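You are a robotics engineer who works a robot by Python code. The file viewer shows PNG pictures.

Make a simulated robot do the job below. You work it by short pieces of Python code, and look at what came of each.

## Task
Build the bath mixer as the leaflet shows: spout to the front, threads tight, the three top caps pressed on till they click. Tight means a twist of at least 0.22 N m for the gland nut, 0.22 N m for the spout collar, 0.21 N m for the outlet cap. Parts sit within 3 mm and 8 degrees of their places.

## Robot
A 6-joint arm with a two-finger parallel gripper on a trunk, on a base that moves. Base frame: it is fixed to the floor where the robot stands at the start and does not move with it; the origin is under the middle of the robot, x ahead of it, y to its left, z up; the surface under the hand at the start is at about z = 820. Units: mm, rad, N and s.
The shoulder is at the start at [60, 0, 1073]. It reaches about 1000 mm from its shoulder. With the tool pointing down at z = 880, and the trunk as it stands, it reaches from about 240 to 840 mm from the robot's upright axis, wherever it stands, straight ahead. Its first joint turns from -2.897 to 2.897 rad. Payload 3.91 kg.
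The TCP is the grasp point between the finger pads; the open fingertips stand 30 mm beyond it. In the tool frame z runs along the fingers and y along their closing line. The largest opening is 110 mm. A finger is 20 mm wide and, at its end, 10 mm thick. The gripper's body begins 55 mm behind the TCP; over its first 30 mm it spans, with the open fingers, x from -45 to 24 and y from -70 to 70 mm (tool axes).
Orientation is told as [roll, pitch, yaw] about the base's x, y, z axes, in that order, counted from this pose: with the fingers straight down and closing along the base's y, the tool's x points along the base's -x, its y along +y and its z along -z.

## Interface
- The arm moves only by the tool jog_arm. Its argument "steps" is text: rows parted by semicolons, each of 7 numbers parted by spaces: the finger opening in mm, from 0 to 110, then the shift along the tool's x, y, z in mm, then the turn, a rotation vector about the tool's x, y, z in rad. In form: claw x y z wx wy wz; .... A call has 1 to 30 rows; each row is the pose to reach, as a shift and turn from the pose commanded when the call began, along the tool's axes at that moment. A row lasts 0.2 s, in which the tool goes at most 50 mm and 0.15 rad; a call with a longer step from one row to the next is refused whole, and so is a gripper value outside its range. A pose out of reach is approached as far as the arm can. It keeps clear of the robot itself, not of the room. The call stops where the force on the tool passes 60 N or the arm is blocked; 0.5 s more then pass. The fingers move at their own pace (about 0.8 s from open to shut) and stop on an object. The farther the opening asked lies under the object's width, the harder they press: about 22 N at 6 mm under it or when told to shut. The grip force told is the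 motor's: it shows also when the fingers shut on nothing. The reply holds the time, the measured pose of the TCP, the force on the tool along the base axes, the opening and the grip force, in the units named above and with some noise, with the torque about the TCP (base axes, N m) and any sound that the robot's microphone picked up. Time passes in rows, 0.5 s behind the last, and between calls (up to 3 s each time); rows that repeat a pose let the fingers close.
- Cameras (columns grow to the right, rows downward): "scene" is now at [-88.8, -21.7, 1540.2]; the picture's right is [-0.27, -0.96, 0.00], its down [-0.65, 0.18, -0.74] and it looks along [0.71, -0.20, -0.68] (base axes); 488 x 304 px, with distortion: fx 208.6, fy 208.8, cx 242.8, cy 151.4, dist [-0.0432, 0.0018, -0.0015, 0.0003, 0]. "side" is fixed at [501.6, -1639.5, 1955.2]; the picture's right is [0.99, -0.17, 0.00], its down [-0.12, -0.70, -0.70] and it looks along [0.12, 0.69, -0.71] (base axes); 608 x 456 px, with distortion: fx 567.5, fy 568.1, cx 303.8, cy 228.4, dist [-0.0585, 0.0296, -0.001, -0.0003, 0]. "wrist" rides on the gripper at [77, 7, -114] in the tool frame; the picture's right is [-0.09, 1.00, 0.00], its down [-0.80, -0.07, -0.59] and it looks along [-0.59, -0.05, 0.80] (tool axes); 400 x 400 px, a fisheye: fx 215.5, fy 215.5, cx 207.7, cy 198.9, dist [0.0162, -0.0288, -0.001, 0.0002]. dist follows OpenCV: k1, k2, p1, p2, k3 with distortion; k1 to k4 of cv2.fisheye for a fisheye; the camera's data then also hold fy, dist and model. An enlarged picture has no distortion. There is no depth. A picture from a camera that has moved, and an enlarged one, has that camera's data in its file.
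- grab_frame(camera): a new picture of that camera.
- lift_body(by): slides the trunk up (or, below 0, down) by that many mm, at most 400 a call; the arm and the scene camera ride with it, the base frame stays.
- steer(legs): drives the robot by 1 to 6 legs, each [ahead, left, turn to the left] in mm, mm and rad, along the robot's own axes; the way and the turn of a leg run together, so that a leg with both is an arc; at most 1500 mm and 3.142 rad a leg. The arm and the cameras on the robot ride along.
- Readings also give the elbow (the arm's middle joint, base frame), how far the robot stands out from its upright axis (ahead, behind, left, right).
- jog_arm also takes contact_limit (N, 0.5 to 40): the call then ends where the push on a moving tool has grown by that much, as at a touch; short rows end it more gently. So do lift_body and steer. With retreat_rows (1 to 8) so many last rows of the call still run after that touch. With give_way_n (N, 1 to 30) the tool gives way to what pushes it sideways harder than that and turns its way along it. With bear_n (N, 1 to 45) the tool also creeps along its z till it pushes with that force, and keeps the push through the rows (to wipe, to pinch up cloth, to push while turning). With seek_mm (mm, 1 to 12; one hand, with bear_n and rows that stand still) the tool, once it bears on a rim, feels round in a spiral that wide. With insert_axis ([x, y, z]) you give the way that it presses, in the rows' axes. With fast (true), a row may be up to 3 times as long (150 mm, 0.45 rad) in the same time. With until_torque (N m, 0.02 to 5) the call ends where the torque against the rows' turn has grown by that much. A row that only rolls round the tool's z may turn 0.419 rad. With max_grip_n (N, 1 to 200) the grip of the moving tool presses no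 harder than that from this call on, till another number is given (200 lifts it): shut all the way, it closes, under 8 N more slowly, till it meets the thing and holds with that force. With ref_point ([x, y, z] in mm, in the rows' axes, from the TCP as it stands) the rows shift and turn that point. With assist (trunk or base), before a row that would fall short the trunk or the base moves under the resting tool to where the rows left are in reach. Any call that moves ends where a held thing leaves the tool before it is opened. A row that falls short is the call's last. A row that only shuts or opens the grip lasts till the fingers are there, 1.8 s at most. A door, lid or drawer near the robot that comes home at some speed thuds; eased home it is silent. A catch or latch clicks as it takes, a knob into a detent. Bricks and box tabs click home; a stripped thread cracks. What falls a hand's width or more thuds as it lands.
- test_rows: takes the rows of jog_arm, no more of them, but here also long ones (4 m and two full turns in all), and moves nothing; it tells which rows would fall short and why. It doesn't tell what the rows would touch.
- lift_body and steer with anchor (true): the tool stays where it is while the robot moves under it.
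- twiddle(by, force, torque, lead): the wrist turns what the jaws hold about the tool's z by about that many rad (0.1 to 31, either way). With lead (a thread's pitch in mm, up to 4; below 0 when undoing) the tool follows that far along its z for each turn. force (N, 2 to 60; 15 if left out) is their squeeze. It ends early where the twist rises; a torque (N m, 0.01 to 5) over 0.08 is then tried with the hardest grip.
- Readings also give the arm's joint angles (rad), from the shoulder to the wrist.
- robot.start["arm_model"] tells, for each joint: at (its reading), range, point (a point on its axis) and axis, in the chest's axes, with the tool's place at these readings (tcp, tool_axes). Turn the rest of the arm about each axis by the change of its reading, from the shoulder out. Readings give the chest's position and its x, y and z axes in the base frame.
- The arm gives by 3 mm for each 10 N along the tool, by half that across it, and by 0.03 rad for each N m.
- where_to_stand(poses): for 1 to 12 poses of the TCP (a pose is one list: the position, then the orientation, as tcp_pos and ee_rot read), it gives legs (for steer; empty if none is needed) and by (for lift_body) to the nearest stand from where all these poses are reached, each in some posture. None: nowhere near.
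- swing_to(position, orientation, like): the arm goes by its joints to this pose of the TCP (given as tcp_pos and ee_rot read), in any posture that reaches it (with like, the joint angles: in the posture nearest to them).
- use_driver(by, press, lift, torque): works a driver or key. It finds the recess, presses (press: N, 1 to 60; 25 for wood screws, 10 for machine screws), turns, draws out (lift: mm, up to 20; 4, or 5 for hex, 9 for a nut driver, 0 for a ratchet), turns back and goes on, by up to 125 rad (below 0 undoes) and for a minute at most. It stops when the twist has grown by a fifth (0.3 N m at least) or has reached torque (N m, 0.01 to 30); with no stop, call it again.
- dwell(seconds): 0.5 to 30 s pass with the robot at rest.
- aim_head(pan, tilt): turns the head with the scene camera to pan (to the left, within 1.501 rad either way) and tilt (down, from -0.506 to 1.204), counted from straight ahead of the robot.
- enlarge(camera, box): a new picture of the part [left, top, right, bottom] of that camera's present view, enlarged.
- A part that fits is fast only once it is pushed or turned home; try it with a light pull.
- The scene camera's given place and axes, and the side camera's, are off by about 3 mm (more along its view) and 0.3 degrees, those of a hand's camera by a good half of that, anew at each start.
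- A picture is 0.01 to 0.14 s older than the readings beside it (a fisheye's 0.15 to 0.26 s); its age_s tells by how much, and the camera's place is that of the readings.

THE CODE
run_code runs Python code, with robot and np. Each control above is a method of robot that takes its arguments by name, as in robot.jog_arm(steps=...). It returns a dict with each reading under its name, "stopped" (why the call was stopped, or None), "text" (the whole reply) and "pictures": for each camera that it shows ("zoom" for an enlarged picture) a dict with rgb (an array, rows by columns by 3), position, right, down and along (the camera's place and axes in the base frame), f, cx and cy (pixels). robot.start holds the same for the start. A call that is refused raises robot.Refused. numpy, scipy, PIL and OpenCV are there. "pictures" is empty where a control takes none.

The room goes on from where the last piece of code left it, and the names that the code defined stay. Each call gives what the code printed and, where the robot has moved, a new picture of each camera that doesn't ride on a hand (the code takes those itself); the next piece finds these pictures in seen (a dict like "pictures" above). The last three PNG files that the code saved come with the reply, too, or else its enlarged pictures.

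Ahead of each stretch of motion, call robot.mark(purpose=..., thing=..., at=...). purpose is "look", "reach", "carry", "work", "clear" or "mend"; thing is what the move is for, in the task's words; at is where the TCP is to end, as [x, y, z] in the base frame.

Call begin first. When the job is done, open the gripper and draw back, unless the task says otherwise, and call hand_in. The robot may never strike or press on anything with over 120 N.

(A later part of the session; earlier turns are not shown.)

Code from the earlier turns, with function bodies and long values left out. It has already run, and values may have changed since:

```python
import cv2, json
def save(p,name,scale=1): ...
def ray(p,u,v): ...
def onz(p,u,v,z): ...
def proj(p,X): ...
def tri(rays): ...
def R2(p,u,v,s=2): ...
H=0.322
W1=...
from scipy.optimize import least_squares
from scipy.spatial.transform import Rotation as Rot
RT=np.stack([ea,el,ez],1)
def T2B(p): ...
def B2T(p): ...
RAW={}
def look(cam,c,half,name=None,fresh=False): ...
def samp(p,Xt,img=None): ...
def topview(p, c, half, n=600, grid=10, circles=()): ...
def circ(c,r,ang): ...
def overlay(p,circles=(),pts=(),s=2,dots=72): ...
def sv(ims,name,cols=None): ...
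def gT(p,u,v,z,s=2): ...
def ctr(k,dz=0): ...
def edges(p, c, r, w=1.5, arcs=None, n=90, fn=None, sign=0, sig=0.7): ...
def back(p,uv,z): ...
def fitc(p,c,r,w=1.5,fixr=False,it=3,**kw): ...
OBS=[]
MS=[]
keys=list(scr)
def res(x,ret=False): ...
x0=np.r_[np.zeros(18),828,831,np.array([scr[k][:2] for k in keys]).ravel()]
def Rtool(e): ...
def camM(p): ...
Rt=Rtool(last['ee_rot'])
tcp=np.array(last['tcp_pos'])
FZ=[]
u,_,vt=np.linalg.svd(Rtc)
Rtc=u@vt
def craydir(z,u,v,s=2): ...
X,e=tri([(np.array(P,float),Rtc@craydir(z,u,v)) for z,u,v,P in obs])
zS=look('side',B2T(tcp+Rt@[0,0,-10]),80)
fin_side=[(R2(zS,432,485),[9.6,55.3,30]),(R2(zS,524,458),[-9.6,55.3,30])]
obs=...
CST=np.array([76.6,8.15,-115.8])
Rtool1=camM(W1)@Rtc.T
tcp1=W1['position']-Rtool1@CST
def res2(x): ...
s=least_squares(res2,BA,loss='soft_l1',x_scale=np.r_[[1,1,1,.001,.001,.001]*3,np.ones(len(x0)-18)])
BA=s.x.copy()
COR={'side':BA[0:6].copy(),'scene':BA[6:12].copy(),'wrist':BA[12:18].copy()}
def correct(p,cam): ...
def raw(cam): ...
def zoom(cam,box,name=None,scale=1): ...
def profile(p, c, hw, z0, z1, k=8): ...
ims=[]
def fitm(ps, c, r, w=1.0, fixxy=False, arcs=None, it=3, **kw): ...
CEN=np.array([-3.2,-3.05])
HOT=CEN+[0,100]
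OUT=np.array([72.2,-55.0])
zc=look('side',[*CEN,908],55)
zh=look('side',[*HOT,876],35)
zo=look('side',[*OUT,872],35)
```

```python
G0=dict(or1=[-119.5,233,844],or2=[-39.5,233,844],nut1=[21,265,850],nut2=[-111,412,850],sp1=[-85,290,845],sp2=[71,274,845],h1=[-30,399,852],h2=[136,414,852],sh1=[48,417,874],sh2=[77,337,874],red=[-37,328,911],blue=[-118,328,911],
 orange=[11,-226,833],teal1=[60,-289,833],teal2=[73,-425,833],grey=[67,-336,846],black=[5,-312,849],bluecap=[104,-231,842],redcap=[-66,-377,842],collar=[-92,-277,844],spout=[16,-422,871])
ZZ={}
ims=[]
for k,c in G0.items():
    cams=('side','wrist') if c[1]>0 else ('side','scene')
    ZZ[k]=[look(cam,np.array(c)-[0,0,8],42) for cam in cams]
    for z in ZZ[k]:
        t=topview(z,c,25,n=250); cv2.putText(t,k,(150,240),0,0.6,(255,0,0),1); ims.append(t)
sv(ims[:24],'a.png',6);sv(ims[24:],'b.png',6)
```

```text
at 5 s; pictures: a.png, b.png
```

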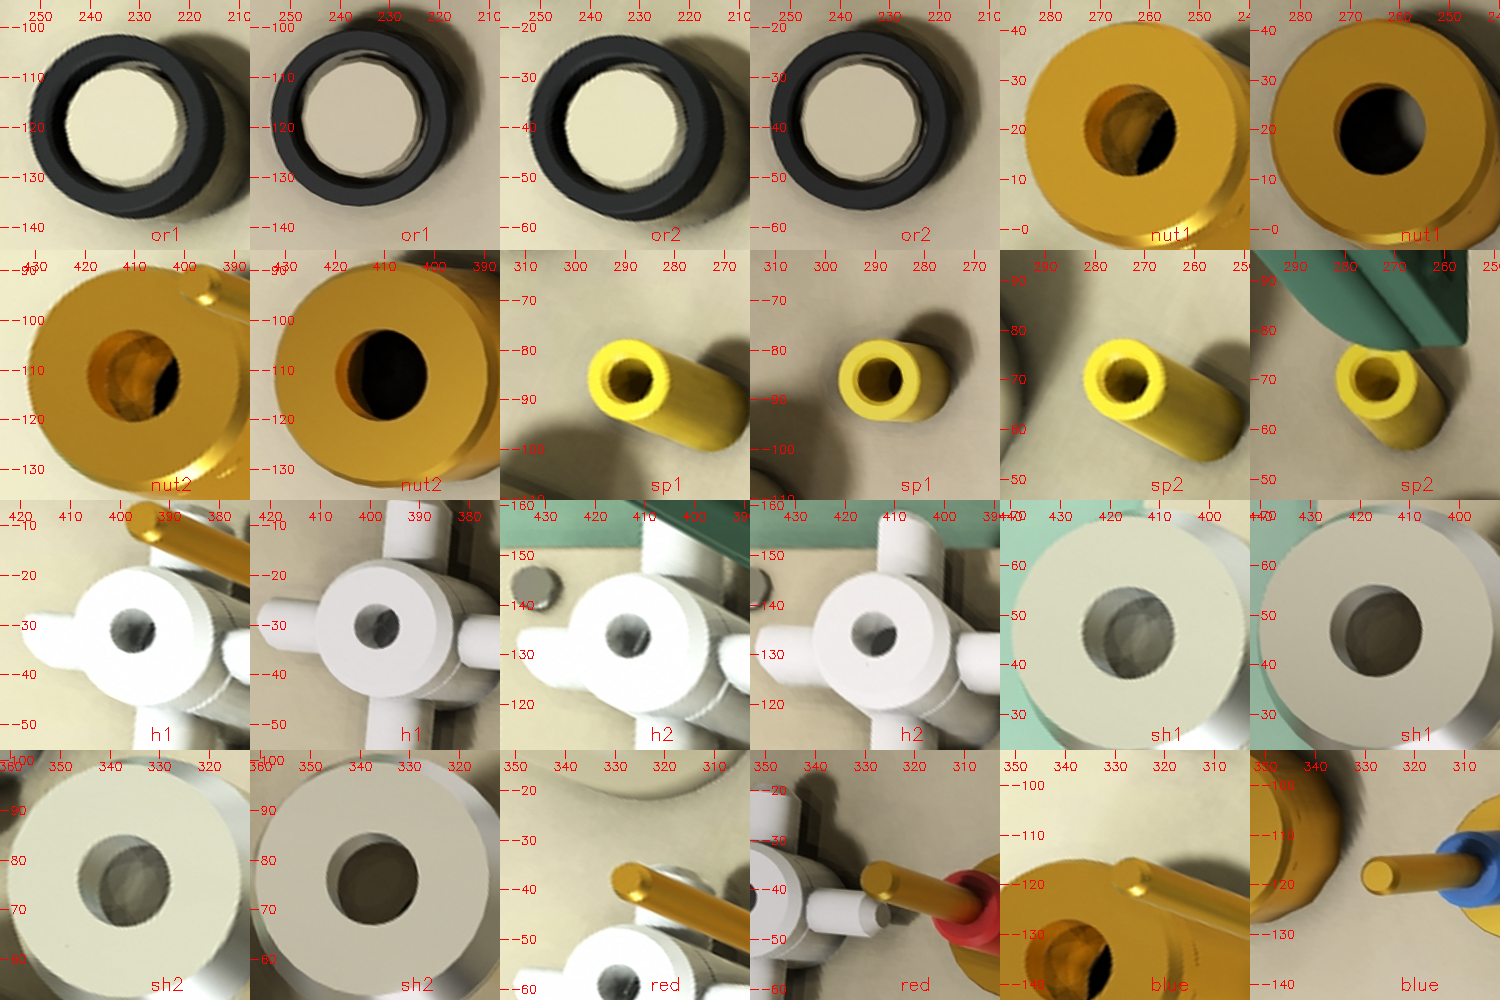

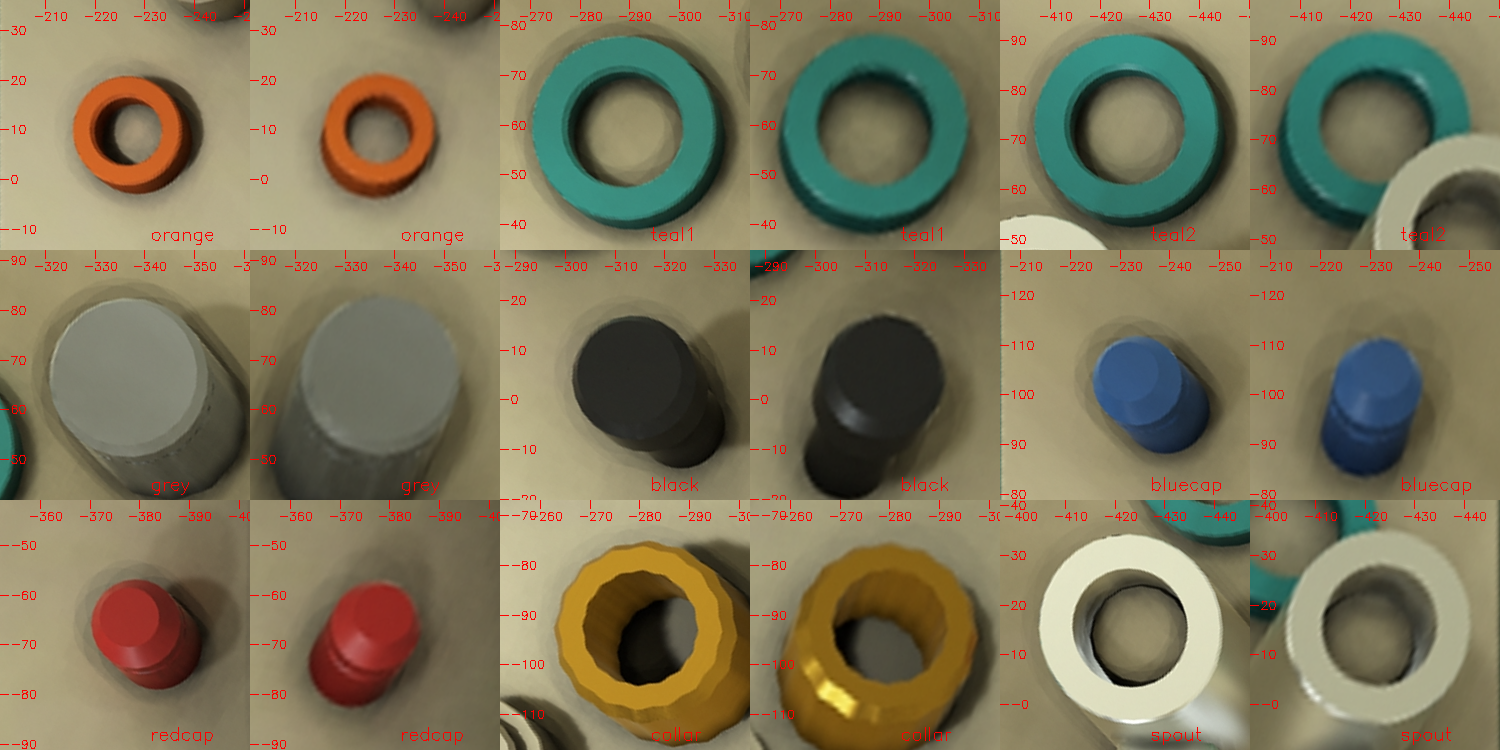

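```python
init=dict(or1=([-118.5,232.8,843],17.4,[(0,130)]),or2=([-38.7,233,843],17.4,[(0,130)]),nut1=([20,264,850],9.2,None),nut2=([-111,410.5,850],9.2,None),sp1=([-86,289.2,845],8.1,[(-30,150)]),sp2=([70,274,845],8.1,[(60,170)]),
 h1=([-30.7,398.3,853],4.5,None),h2=([134,413.5,853],4.5,None),sh1=([46.7,416.7,874],9.2,None),sh2=([76,337.3,874],9.2,None),
 orange=([10.3,-226.5,833.3],10.8,[(-40,110)]),teal1=([59.8,-289,833.3],18.2,[(-40,110)]),teal2=([73,-425.3,833.3],18.2,[(-30,110)]),
 grey=([67,-336.3,845],15.8,[(-40,110)]),black=([4.7,-312.8,848],12,[(-40,110)]),collar=([-92.5,-279.5,844],11.4,None),spout=([15.8,-422.8,871],11.8,[(-60,160)]),
 bluecap=([104,-231.5,842.5],6,None),redcap=([-64.3,-378,843],6,None))
PP={}
for k,(c,r,arcs) in init.items():
    c_,r_,e=fitm(ZZ[k],c,r,w=1.2,arcs=[arcs,arcs] if arcs else None); PP[k]=c_; print(k,c_.round(2),round(r_,2),round(e,2))
PP['red']=np.array([-38.3,327,911]);PP['blue']=np.array([-118.3,326.5,911])
def pf(k,hw=26,z0=805,z1=875,kk=7,cam=0):
    im=profile(ZZ[k][cam],PP[k],hw,z0,z1,kk); cv2.putText(im,k,(60,25),0,0.6,(255,0,0),1); return im
sv([pf(k) for k in ('or1','nut1','sp1','h1','teal1','orange','grey','black')],'a.png',4)
ZZ['red'][0]=look('side',[-38.3,327,870],50)
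sv([pf(k) for k in ('collar','bluecap','redcap')]+[pf('sh2',32,795,905,6),pf('spout',26,805,895),pf('red',22,810,920)],'b.png',3)
```

```text
or1 [-117.53  233.92  841.98] 17.14 0.13
or2 [-37.45 234.16 841.97] 17.01 0.12
nut1 [ 20.16 264.16 849.81] 9.25 0.08
nut2 [-110.99  411.23  849.28] 9.25 0.09
sp1 [-86.01 289.17 845.32] 7.98 0.05
sp2 [ 69.99 272.78 845.74] 8.73 0.06
h1 [-30.42 398.22 852.56] 4.5 0.08
h2 [135.25 415.81 849.91] 4.5 0.11
sh1 [ 47.26 418.03 872.55] 9.27 0.09
sh2 [ 76.41 338.07 873.21] 9.25 0.1
orange [   9.76 -226.68  833.5 ] 10.85 0.08
teal1 [  59.24 -288.98  833.49] 18.35 0.08
teal2 [  72.57 -425.4   833.52] 18.34 0.06
grey [  66.39 -336.9   846.47] 15.81 0.08
black [   4.59 -313.72  848.62] 12.49 0.08
collar [ -92.52 -280.02  844.01] 11.45 0.13
spout [  15.69 -423.25  870.9 ] 11.86 0.09
bluecap [ 104.2  -232.24  842.88] 5.94 0.09
redcap [ -64.87 -378.31  843.03] 5.95 0.07
at 5 s; pictures: a.png, b.png
```

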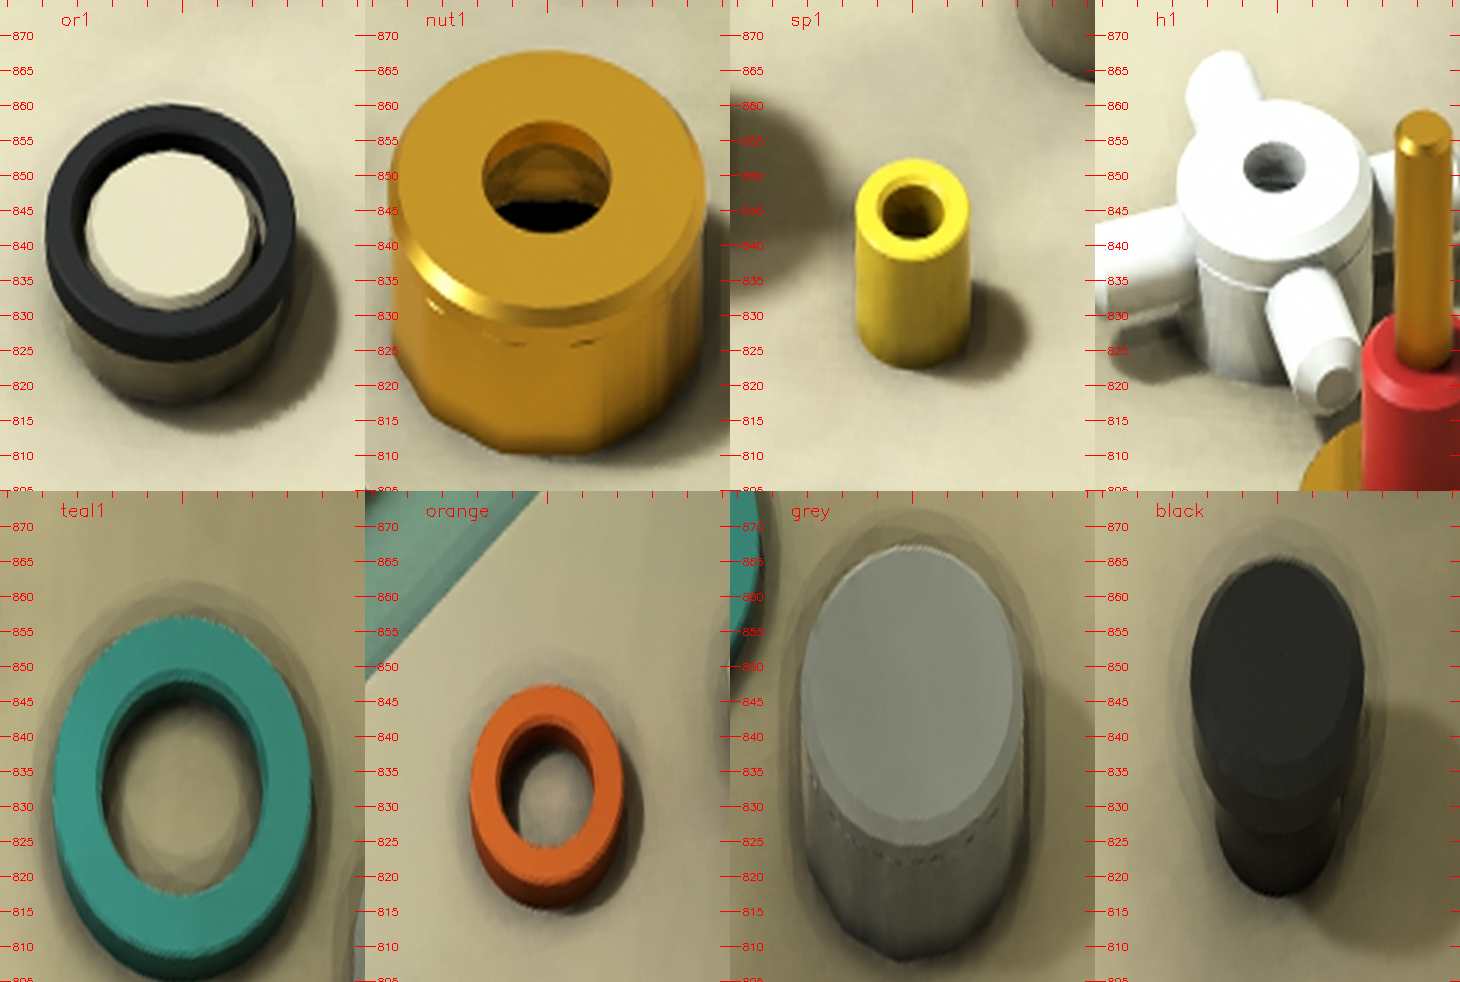

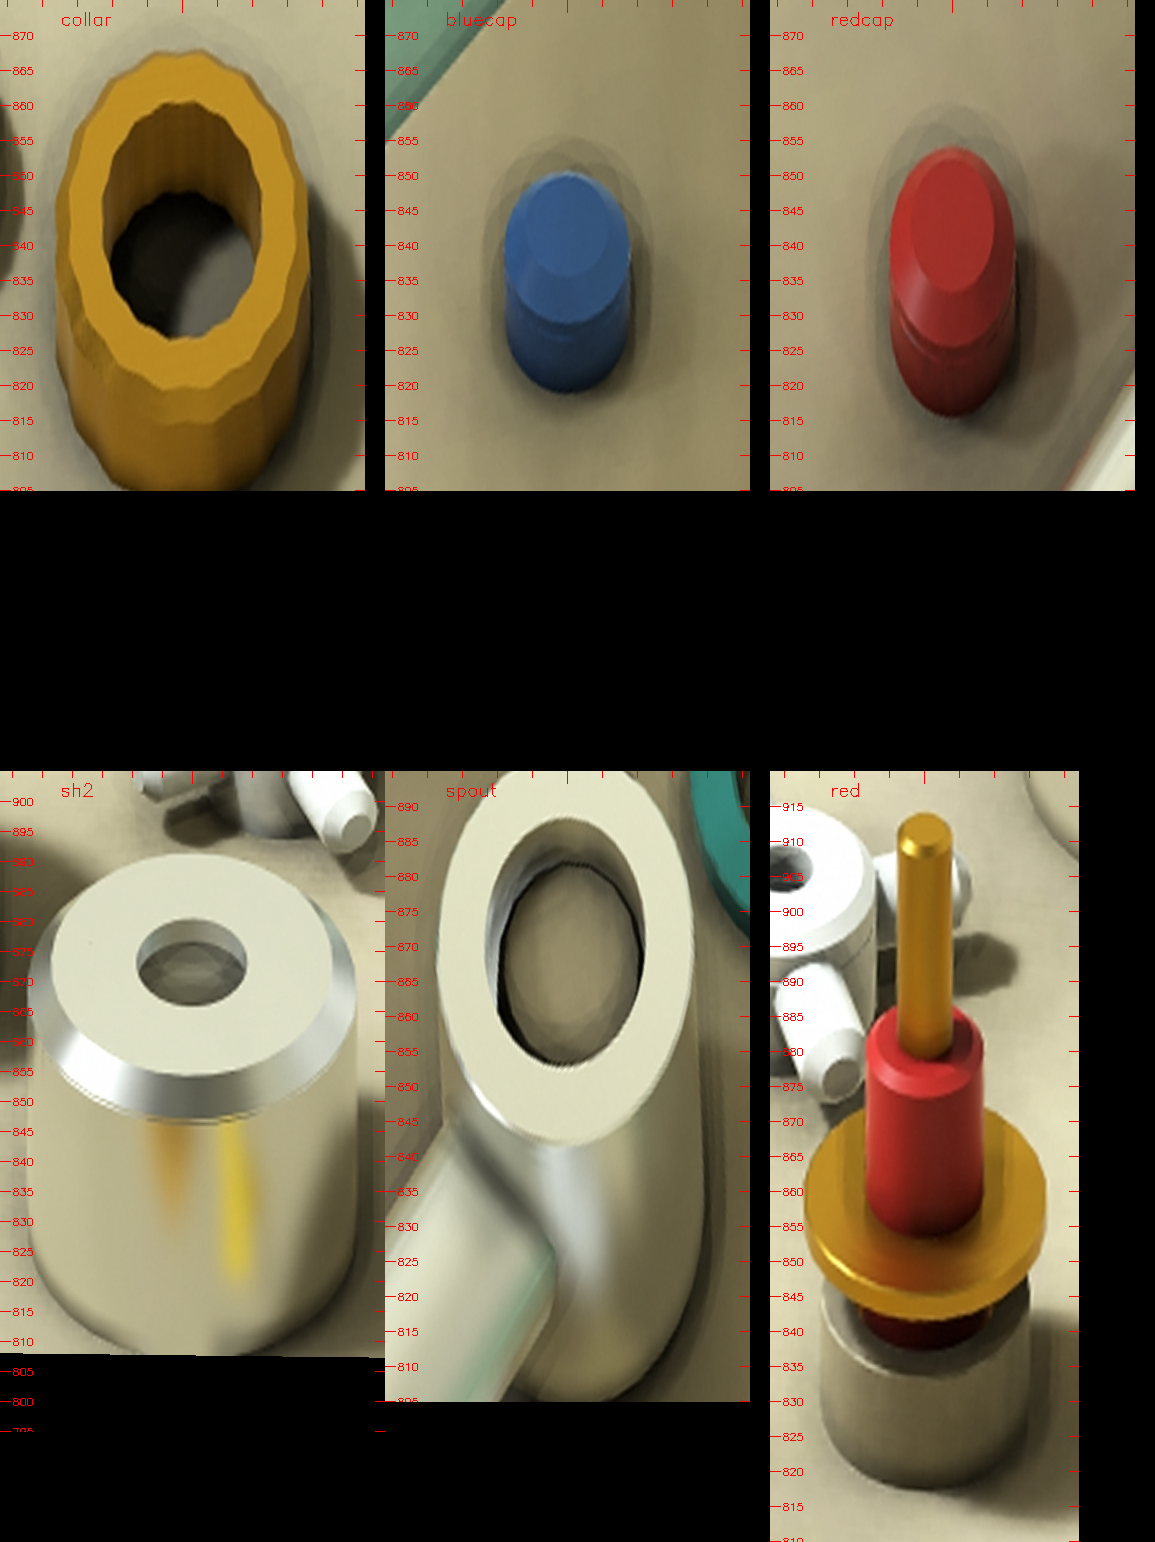

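```python
DOWN=np.diag([-1.,1,-1])
def Ryaw(yaw): return Rot.from_euler('z',H+yaw).as_matrix()@DOWN
class St: pass
ST=St(); ST.p=tcp1.copy()*0.5+tcp*0.5; ST.R=Ryaw(0.329-H); ST.g=110.; ST.r=None; LOG=[]
def tipT(): return B2T(ST.p+ST.R@[0,0,30])
def yawof(R): 
    y=RT.T@R[:,1]; return float(np.arctan2(-y[0],y[1]))
def report(r,tag=''):
    ST.r=r; RAW.clear(); Rm=Rtool(r['ee_rot']); pm=np.array(r['tcp_pos'])
    print(tag,'t',r['t'],'tip',B2T(pm+Rm@[0,0,30]).round(2),'cmd',tipT().round(2),'rot err',(Rot.from_matrix(Rm@ST.R.T).as_rotvec()@RT*1000).round(1),'yaw %.3f'%yawof(Rm),'F',(np.array(r['wrist_force'])@RT).round(1),'M',(np.array(r['moment'])@RT).round(2),'w',r['grip_width'],'fg',r['finger_force'],'stop:',r['stopped'])
    std={'t','tcp_pos','ee_rot','wrist_force','moment','grip_width','finger_force','joint angles','elbow','trunk travel left (down, up)','robot x, y, heading','stands out','chest position','chest axes','head pan, tilt'}
    for l in r['text'].split('\n'):
        if l.split(':')[0] not in std and l.strip(): print('   >',l)
    LOG.append((tag,r['t'],pm,Rm,ST.p.copy(),ST.R.copy()))
def resync(r):
    ST.p=np.array(r['tcp_pos'],float); ST.R=Rtool(r['ee_rot'])
def send(poses,tag='',test=False,**kw):
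    # poses: (fingertip point in the table frame, tool rotation, opening)
    rows=[]
    for tip,R,g in poses:
        p=T2B(tip)-R@[0,0,30]
        rows.append([g,*(ST.R.T@(p-ST.p)),*Rot.from_matrix(ST.R.T@R).as_rotvec()])
    txt='; '.join('%.2f %.3f %.3f %.3f %.5f %.5f %.5f'%tuple(x) for x in rows)
    if test: return robot.test_rows(steps=txt)
    r=robot.jog_arm(steps=txt,**kw)
    ST.p=p;ST.R=R;ST.g=g
    if r['stopped']: resync(r)
    report(r,tag); return r
def path(pts,yaw=None,g=None,rad=40,vmax=46,v0=10,v1=6,acc=11,span=(0.1,0.85),gspan=None,R1=None):
    P=[tipT()]+[np.array(q,float) for q in pts]; Q=[P[0]]
    for i in range(1,len(P)-1):
        a,b,c=P[i-1],P[i],P[i+1]; la,lc=np.linalg.norm(a-b),np.linalg.norm(c-b)
        rr=rad[i-1] if hasattr(rad,'__len__') else rad
        ra=min(rr,la*(0.5 if i>1 else 0.8)); rc=min(rr,lc*(0.5 if i<len(P)-2 else 0.8))
        A=b+(a-b)/max(la,1e-9)*ra; C=b+(c-b)/max(lc,1e-9)*rc
        Q+=[(1-t)**2*A+2*t*(1-t)*b+t*t*C for t in np.linspace(0,1,15)]
    Q=np.array(Q+[P[-1]]); s=np.r_[0,np.cumsum(np.linalg.norm(np.diff(Q,axis=0),axis=1))]; L=s[-1]
    R0=ST.R; R1=(Ryaw(yaw) if yaw is not None else Ryaw(yawof(R0))) if R1 is None else R1
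    rv=Rot.from_matrix(R0.T@R1).as_rotvec(); g0=ST.g; g=g0 if g is None else g; gspan=gspan or span
    for n in range(1,31):
        k=np.arange(n); v=np.minimum(np.minimum(v0+acc*k,v1+acc*k[::-1]),vmax).astype(float)
        if v.sum()<L and n<30: continue
        ss=np.cumsum(v)/v.sum()*L; u=(k+1)/n
        w=np.clip((u-span[0])/(span[1]-span[0]),0,1); w=0.5*w+0.5*w*w*(3-2*w)
        if np.max(np.diff(np.r_[0,w]))*np.linalg.norm(rv)<0.146: break
    wg=np.clip((u-gspan[0])/(gspan[1]-gspan[0]),0,1)
    return [(np.array([np.interp(x,s,Q[:,j]) for j in range(3)]),R0@Rot.from_rotvec(rv*w_).as_matrix(),g0+(g-g0)*h_) for x,w_,h_ in zip(ss,w,wg)]
def mark(purpose,thing,tip): robot.mark(purpose=purpose,thing=thing,at=(T2B(tip)+[0,0,30]).round(1).tolist())
def wpose():
    p=raw('wrist'); tip=B2T(p['tcp']+p['Rtool']@[0,0,30])
    print('cam tip',tip.round(2),'tilt',(Rot.from_matrix(p['Rtool']@ST.R.T).as_rotvec()@RT*1000).round(1)); return tip
print(tipT())
tg=[-38.2,233.6,865]
mark('reach','black O-ring',[tg[0],tg[1],839])
r=send(path([[tg[0],tg[1],960],tg],yaw=0,g=50,rad=70),'hover or2')
tip=wpose()
z=look('wrist',[tg[0],tg[1],842],35); sv([overlay(RAW['wrist']),overlay(z)],'a.png')
```

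```text
[ -27.676  113.595 1092.847]
hover or2 t 7.6 tip [-39.31 233.13 866.8 ] cmd [-38.2 233.6 865. ] rot err [-0. -1.  0.] yaw -0.000 F [-0.6  0.5  0.1] M [ 0.03 -0.03  0.  ] w 49.9 fg 0.1 stop: None
   > joints allow a turn about the tool's z of: [2.269, -3.665]
cam tip [-40.38 231.67 865.14] tilt [0.8 0.8 1.4]
at 8 s; pictures: scene, side, a.png
```

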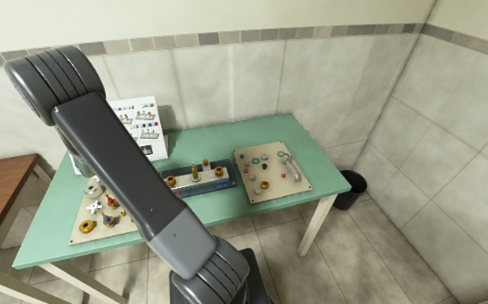

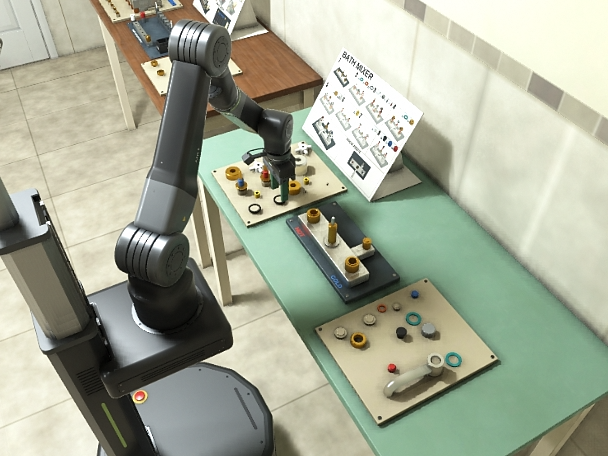

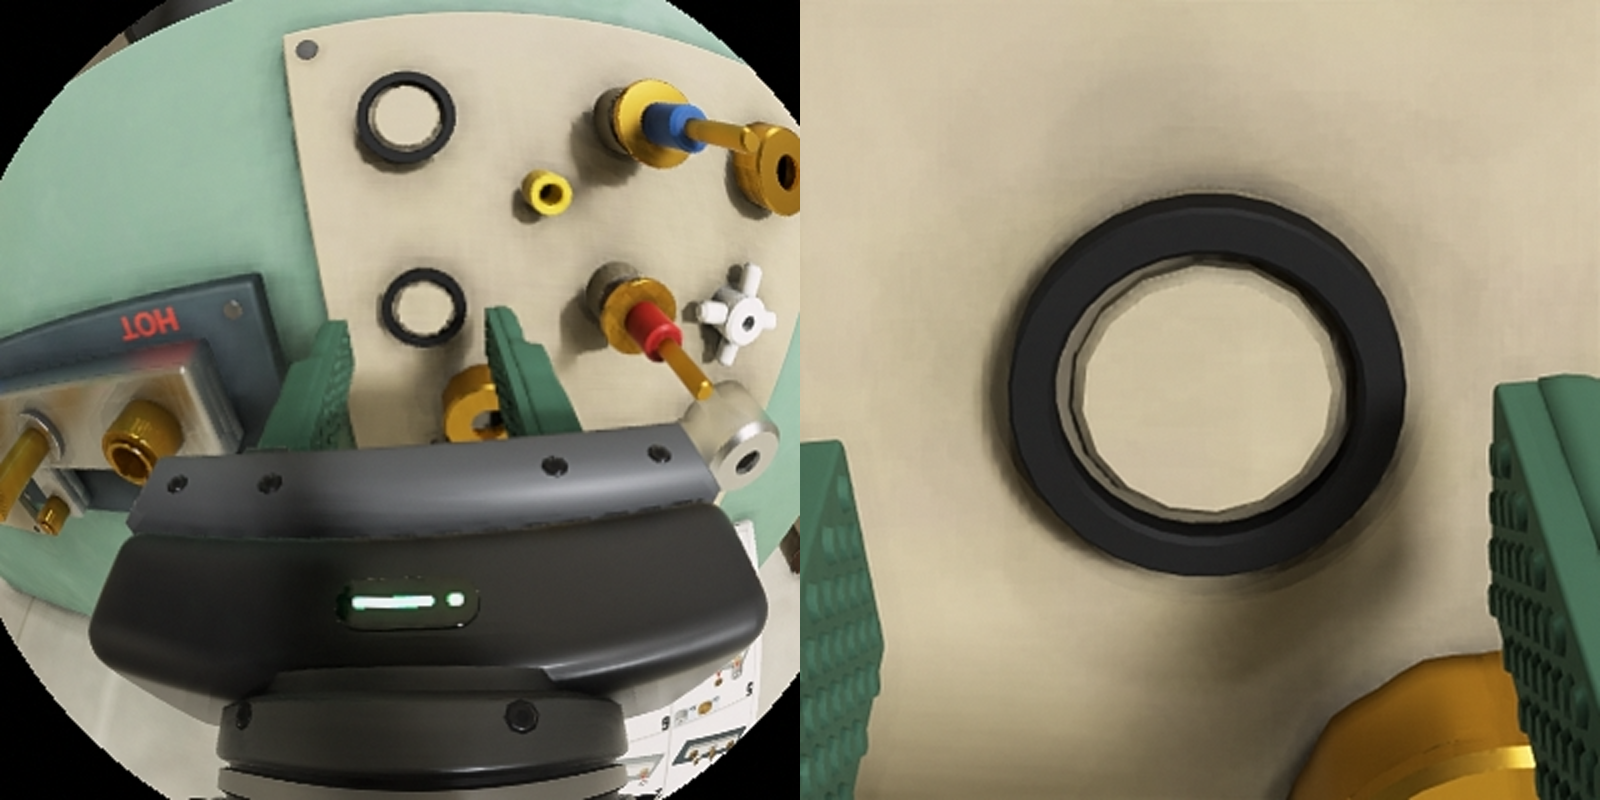

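```python
SC={k:np.r_[BA[20:].reshape(-1,2)[i],BA[19] if k[0]=='F' else BA[18]] for i,k in enumerate(keys)}
def ztri(ps_cs):
    return B2T(tri([(p['position'],(lambda d:d/np.linalg.norm(d))(T2B(c)-p['position'])) for p,c in ps_cs])[0])
ims=[];raw('side')
for k,c,r_ in (('A_fr',SC['A_fr'],4.5),('F_fl',SC['F_fl'],4.3),('sp1',PP['sp1'],8),('or1',[-118,233.3,842],12),('or2',[-38,233.3,842],12),('h1',PP['h1'],4.5),('nut2',PP['nut2'],9.25),('sh2',PP['sh2'],9.25),('hot',[*HOT,890.5],11),('red',PP['red'],4)):
    z=look('wrist',c,28); t=topview(z,c,20,n=320,grid=5); cv2.putText(t,k,(150,310),0,0.6,(255,0,0),1)
    cv2.circle(t,(160,160),int(r_*8),(255,0,255),1); ims.append(t)
sv(ims,'a.png',5)
tip=B2T(RAW['wrist']['tcp']+RAW['wrist']['Rtool']@[0,0,30]); Rt=RAW['wrist']['Rtool'];tc=RAW['wrist']['tcp']
z=look('side',tip+[0,0,-8],45); sv(overlay(z,pts=[B2T(tc+Rt@[sx*9.6,sy*yy,30]) for sx in (-1,1) for yy in (25.3,) for sy in (-1,1)]),'b.png')
```

```text
at 8 s; pictures: a.png, b.png
```

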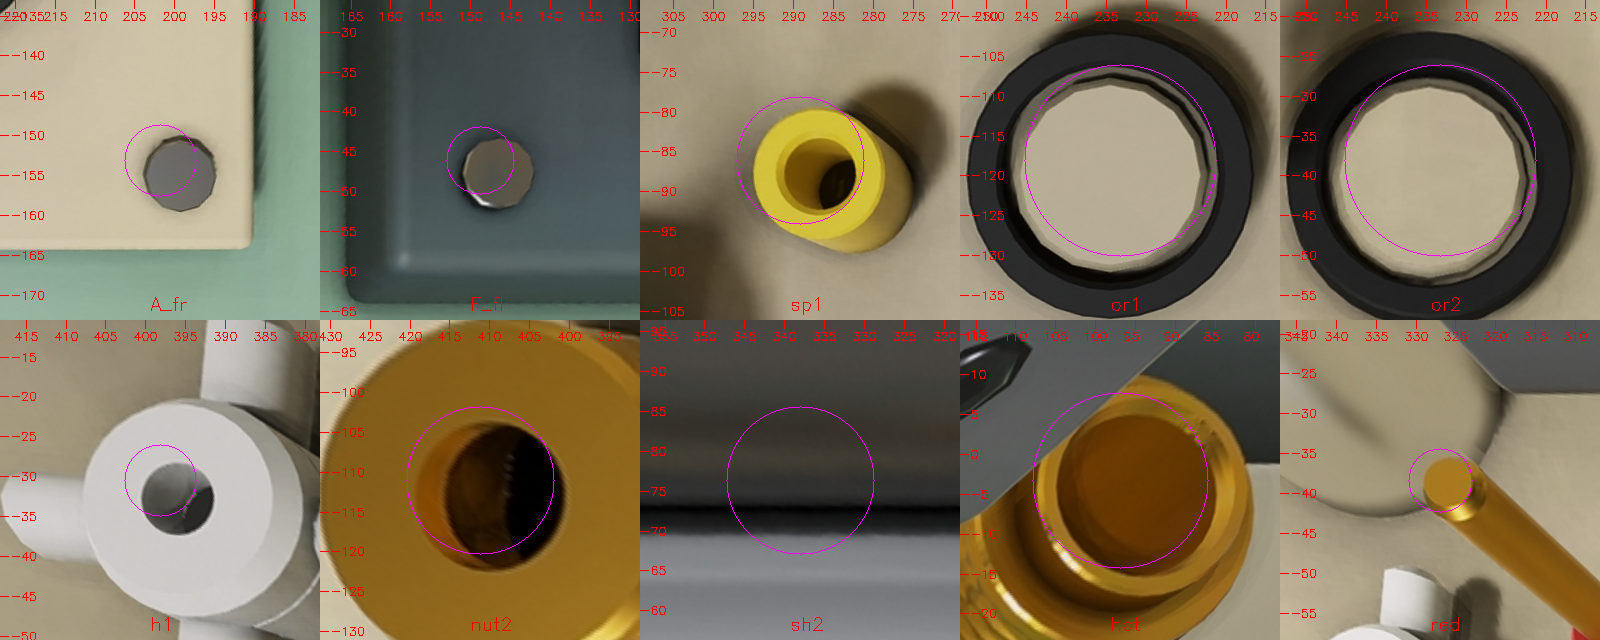

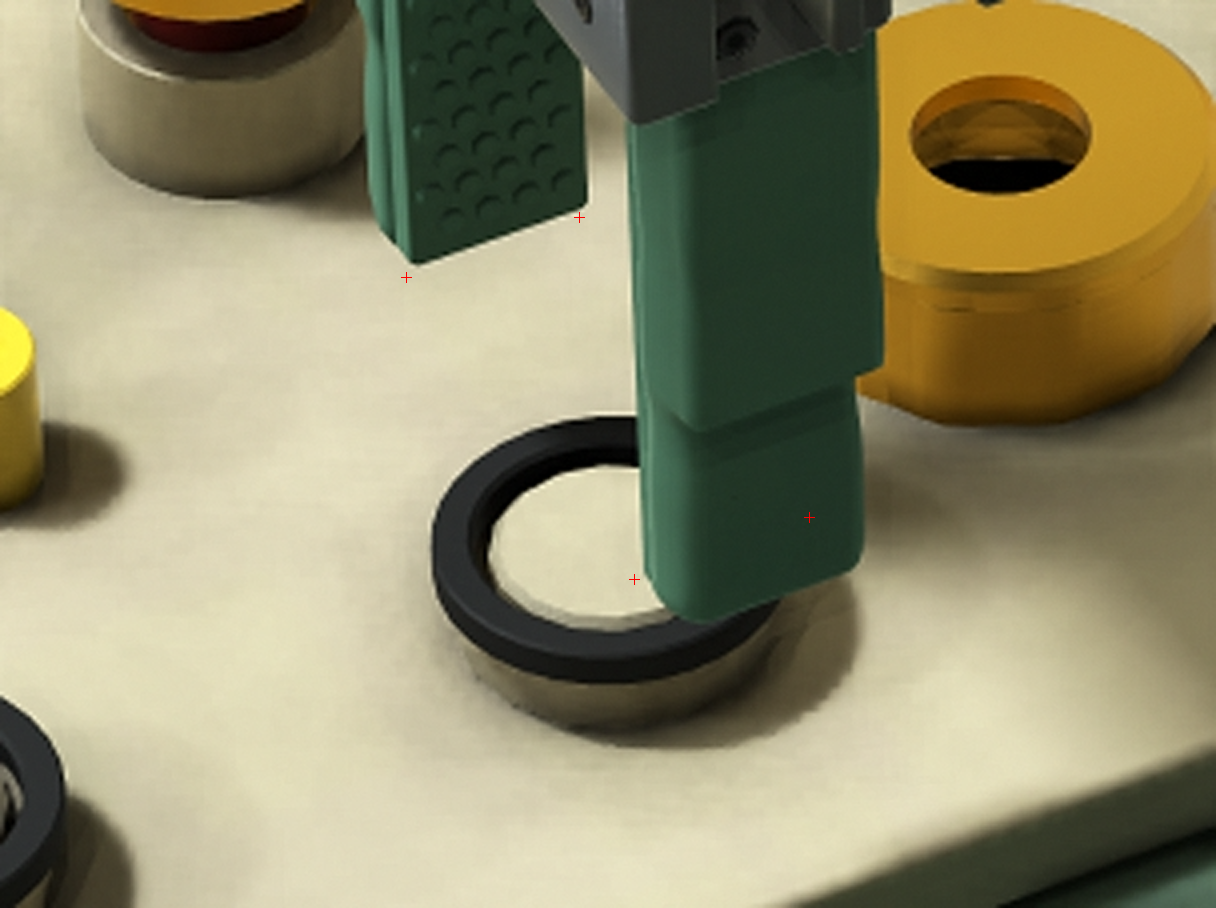

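```python
ims=[];raw('scene')
for k,c in (('or1',[-118,234,842]),('sp1',PP['sp1']),('A_fr',SC['A_fr'])):
    for z in (look('side',c,30),ZZ[k][1] if k in ZZ else [o[2] for o in OBS if o[:2]==('wrist','A_fr')][0],look('wrist',c,28),RAW['wrist']):
        if 'stated' not in z: z=correct(z,'wrist')
        t=topview(z,c,20,n=320,grid=5); cv2.putText(t,k,(150,310),0,0.6,(255,0,0),1); cv2.circle(t,(160,160),int({'or1':12,'sp1':8,'A_fr':4.5}[k]*8),(255,0,255),1); ims.append(t)
        print(k,B2T(z['position']).round(1),z['f'],z['cx'],z['cy'])
sv(ims,'a.png',4)
```

```text
or1 [-553.4 -873.8 1952. ] 8799.0 1061.0 538.1
or1 [-103.5  118.8 1236.2] 964.1 -170.8 1033.5
or1 [-116.5  237.1 1008.4] 722.3 223.5 769.4
or1 [-116.5  237.1 1008.4] 215.5 207.7 198.9
sp1 [-553.4 -873.8 1952. ] 8799.0 1030.3 782.6
sp1 [-103.5  118.8 1236.2] 1042.2 -375.2 974.4
sp1 [-116.5  237.1 1008.4] 815.6 -128.4 652.2
sp1 [-116.5  237.1 1008.4] 215.5 207.7 198.9
A_fr [-553.4 -873.8 1952. ] 8799.0 1158.9 324.4
A_fr [-103.5  118.8 1236.2] 1083.4 -106.8 1267.1
A_fr [-116.5  237.1 1008.4] 544.0 400.5 816.0
A_fr [-116.5  237.1 1008.4] 215.5 207.7 198.9
at 8 s; pictures: a.png
```

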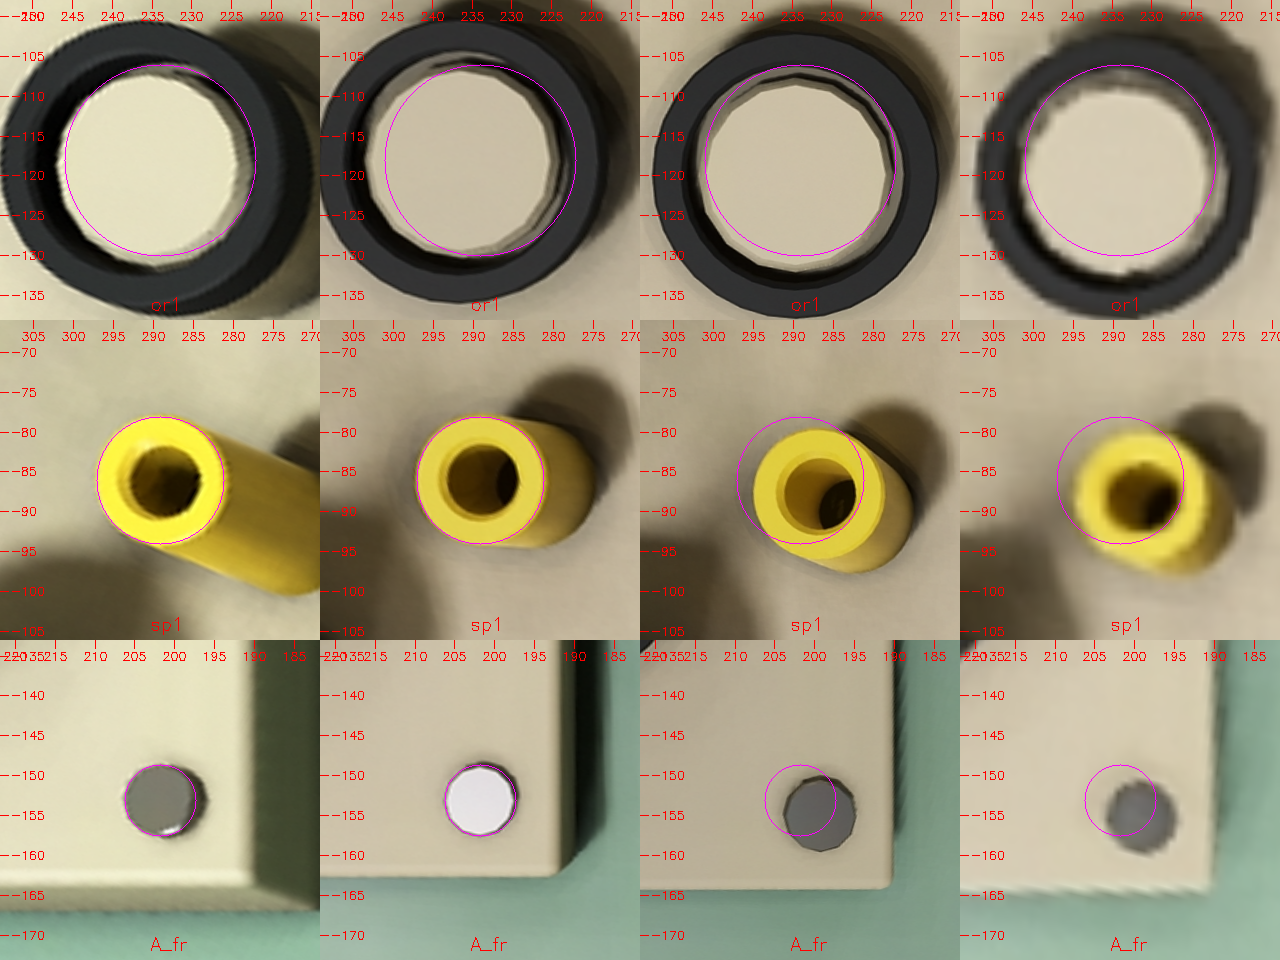

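```python
WQ=COR['wrist']; CAMP=CST+WQ[:3]; CAMR=Rot.from_rotvec(WQ[3:]).as_matrix()@Rtc   # true camera place and axes in the tool frame
print(CAMP)
EST=St(); EST.d=np.zeros(3)      # true fingertip minus commanded fingertip (table frame)
_correct=correct
def correct(p,cam):
    p=_correct(p,cam)
    if cam=='wrist':
        Rm=Rot.from_matrix([p['Rtool'],Rtool(ST.r['ee_rot'])]).mean().as_matrix()
        p['stated_tip']=B2T(p['tcp']+p['Rtool']@[0,0,30]); p['Rtool']=Rm; setw(p)
    return p
def setw(p):
    Rm=p['Rtool']; p['tip']=tipT()+EST.d; p['tcp']=T2B(p['tip'])-Rm@[0,0,30]; p['position']=p['tcp']+Rm@CAMP
    p['right'],p['down'],p['along']=(Rm@CAMR).T
    return p
LM={k:(SC[k],4.35) for k in SC}
def visible(c,m=12):
    p=RAW['wrist']; u,v=proj(p,T2B(c))[0]
    if np.hypot(u-207.7,v-198.9)>200 or not(m<u<400-m and m<v): return False
    return v<(228-(u-70)*0.055-m*0.5)
def pnp(names=None,extra={},show=None,w=1.6,apply=True):
    raw('wrist'); L={**{k:LM[k] for k in (names or LM)},**extra}; rays=[];ims=[];nm=[]
    for k,(c,r_,*arc) in L.items():
        if not visible(c): continue
        z=look('wrist',c,r_+16)
        try: c1,r1,e,n=fitc(z,c,r_,w,fixr=True,it=4,arcs=arc[0] if arc else None)
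        except Exception as ex: continue
        ims.append(cv2.resize(overlay(z,[(c1,r_)],dots=24),(300,300),interpolation=cv2.INTER_AREA))
        if e>0.2: print('  skip',k,round(e,2)); continue
        d=T2B(c1)-z['position']; rays.append((T2B(c),d/np.linalg.norm(d))); nm.append((k,(c1-c)[:2].round(2).tolist()))
    if show and ims: sv(ims,show,min(4,len(ims)))
    p=RAW['wrist']; o=p['position']
    f=lambda x: np.concatenate([np.cross(P-o-RT@x,d)/0.2 for P,d in rays]+[x/1.0])
    s=least_squares(f,np.zeros(3),loss='soft_l1')
    print('pnp',nm,'\n   shift',s.x.round(2),'res',(np.abs(s.fun[:-3]).max()*0.2).round(2) if rays else None)
    if apply: EST.d=EST.d+s.x; setw(p)
    print('   true tip',p['tip'].round(2),'d',EST.d.round(2),'stated',p['stated_tip'].round(2))
    return s.x
pnp(extra=dict(sp1=(PP['sp1'],7.98,[(-30,150)]),h1=(PP['h1'],4.5),nut2=(PP['nut2'],9.25)),show='a.png')
zw=look('wrist',[-38,236.7,841],28);zs=look('side',[-38,236.7,838],30)
c_,r_,e=fitm([zw,zs],[-38,236.7,841.5],17.8,w=1.2,arcs=[[(-70,70)],[(40,150)]]);print(c_,r_,e)
c3,r3,e=fitm([zw,zs],[-38,236.7,841],11.3,w=.8,arcs=[[(-70,70)],[(40,150)]]);print(c3,r3,e)
sv([overlay(zw,[(c_,r_),(c3,r3)],dots=36),profile(zs,[-38,236.7],24,810,865,14)],'b.png')
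```

```text
[  76.242    5.651 -113.154]
pnp [('A_fr', [0.23, -0.35]), ('F_fl', [0.43, -0.31]), ('sp1', [0.48, -0.25]), ('h1', [-0.19, -0.5])] 
   shift [-0.27  0.3   0.06] res 0.24
   true tip [-38.47 233.9  865.06] d [-0.27  0.3   0.06] stated [-40.38 231.67 865.14]
[-37.939 236.747 841.277] 18.26975720274067 0.04955650484989782
[-38.207 236.829 840.356] 11.797696740475642 0.10924045546114591
at 8 s; pictures: a.png, b.png
```

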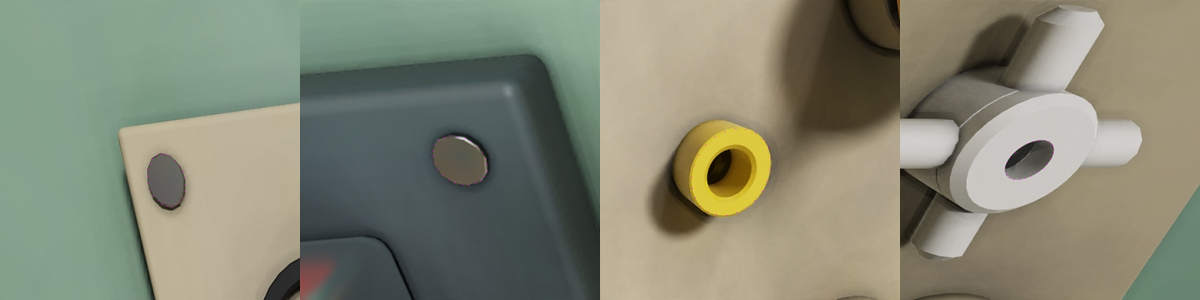

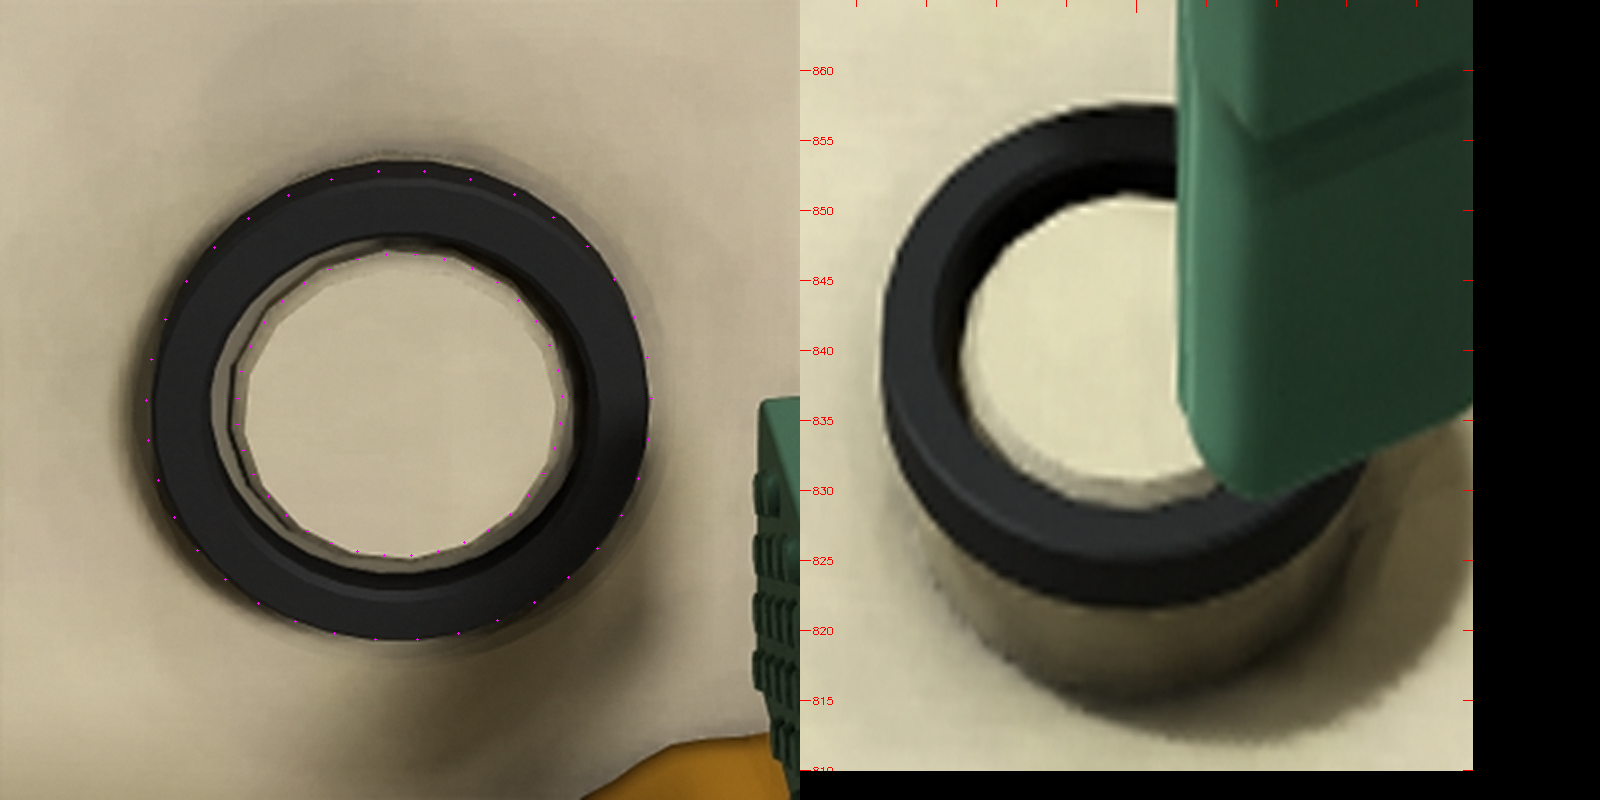

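```python
def cmd(t): return np.array(t,float)-EST.d
def grasp(t,thing,force=12,yaw=None,g=None,via=None,**kw):
    t=cmd(t); p0=tipT(); mark('reach',thing,t)
    P=path([[t[0],t[1],p0[2]-0.45*(p0[2]-t[2])] if via is None else via,t],yaw=yaw,g=g,rad=8,v0=6,v1=3,acc=4,vmax=14,span=(0,0.6))
    P.append((P[-1][0],P[-1][1],0.0))
    return send(P,'grasp '+thing,max_grip_n=force,**kw)
def carry(t,thing,zt,yaw=None,up=None,rad=35,purpose='carry',end=None,g=None,pre=None,**kw):
    t=cmd(t); p0=tipT(); mark(purpose,thing,t if end is None else end)
    P=path([[p0[0],p0[1],zt if up is None else up],[t[0],t[1],zt],t],yaw=yaw,rad=rad,g=g,v0=6,v1=5,span=(0.25,0.85),**kw)
    return send((pre or [])+P,purpose+' '+thing)
r=grasp([-38.1,236.8,837.5],'black O-ring',force=12,g=46)
assert r['grip_width']>30
z=look('wrist',[-38.1,236.8,840],30,fresh=True); c_,r_,e,n=fitc(z,[-38.1,236.8,841.3],18.2,arcs=[(-50,50)],fixr=True);print(c_,e,z['tip'])
sv([overlay(z,[(c_,r_)],dots=36),overlay(look('side',[-38.1,236.8,842],35))],'a.png')
```

```text
grasp black O-ring t 10.0 tip [-37.88 235.19 839.2 ] cmd [-37.83 236.5  837.44] rot err [-1.  6. -1.] yaw -0.001 F [-0.4  1.  -1.1] M [-0.01  0.04  0.02] w 35.1 fg 11.3 stop: None
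   > joints allow a turn about the tool's z of: [2.269, -3.665]
[-38.745 236.862 841.3  ] 0.0379887084298165 [-38.1 236.8 837.5]
at 10 s; pictures: scene, side
```

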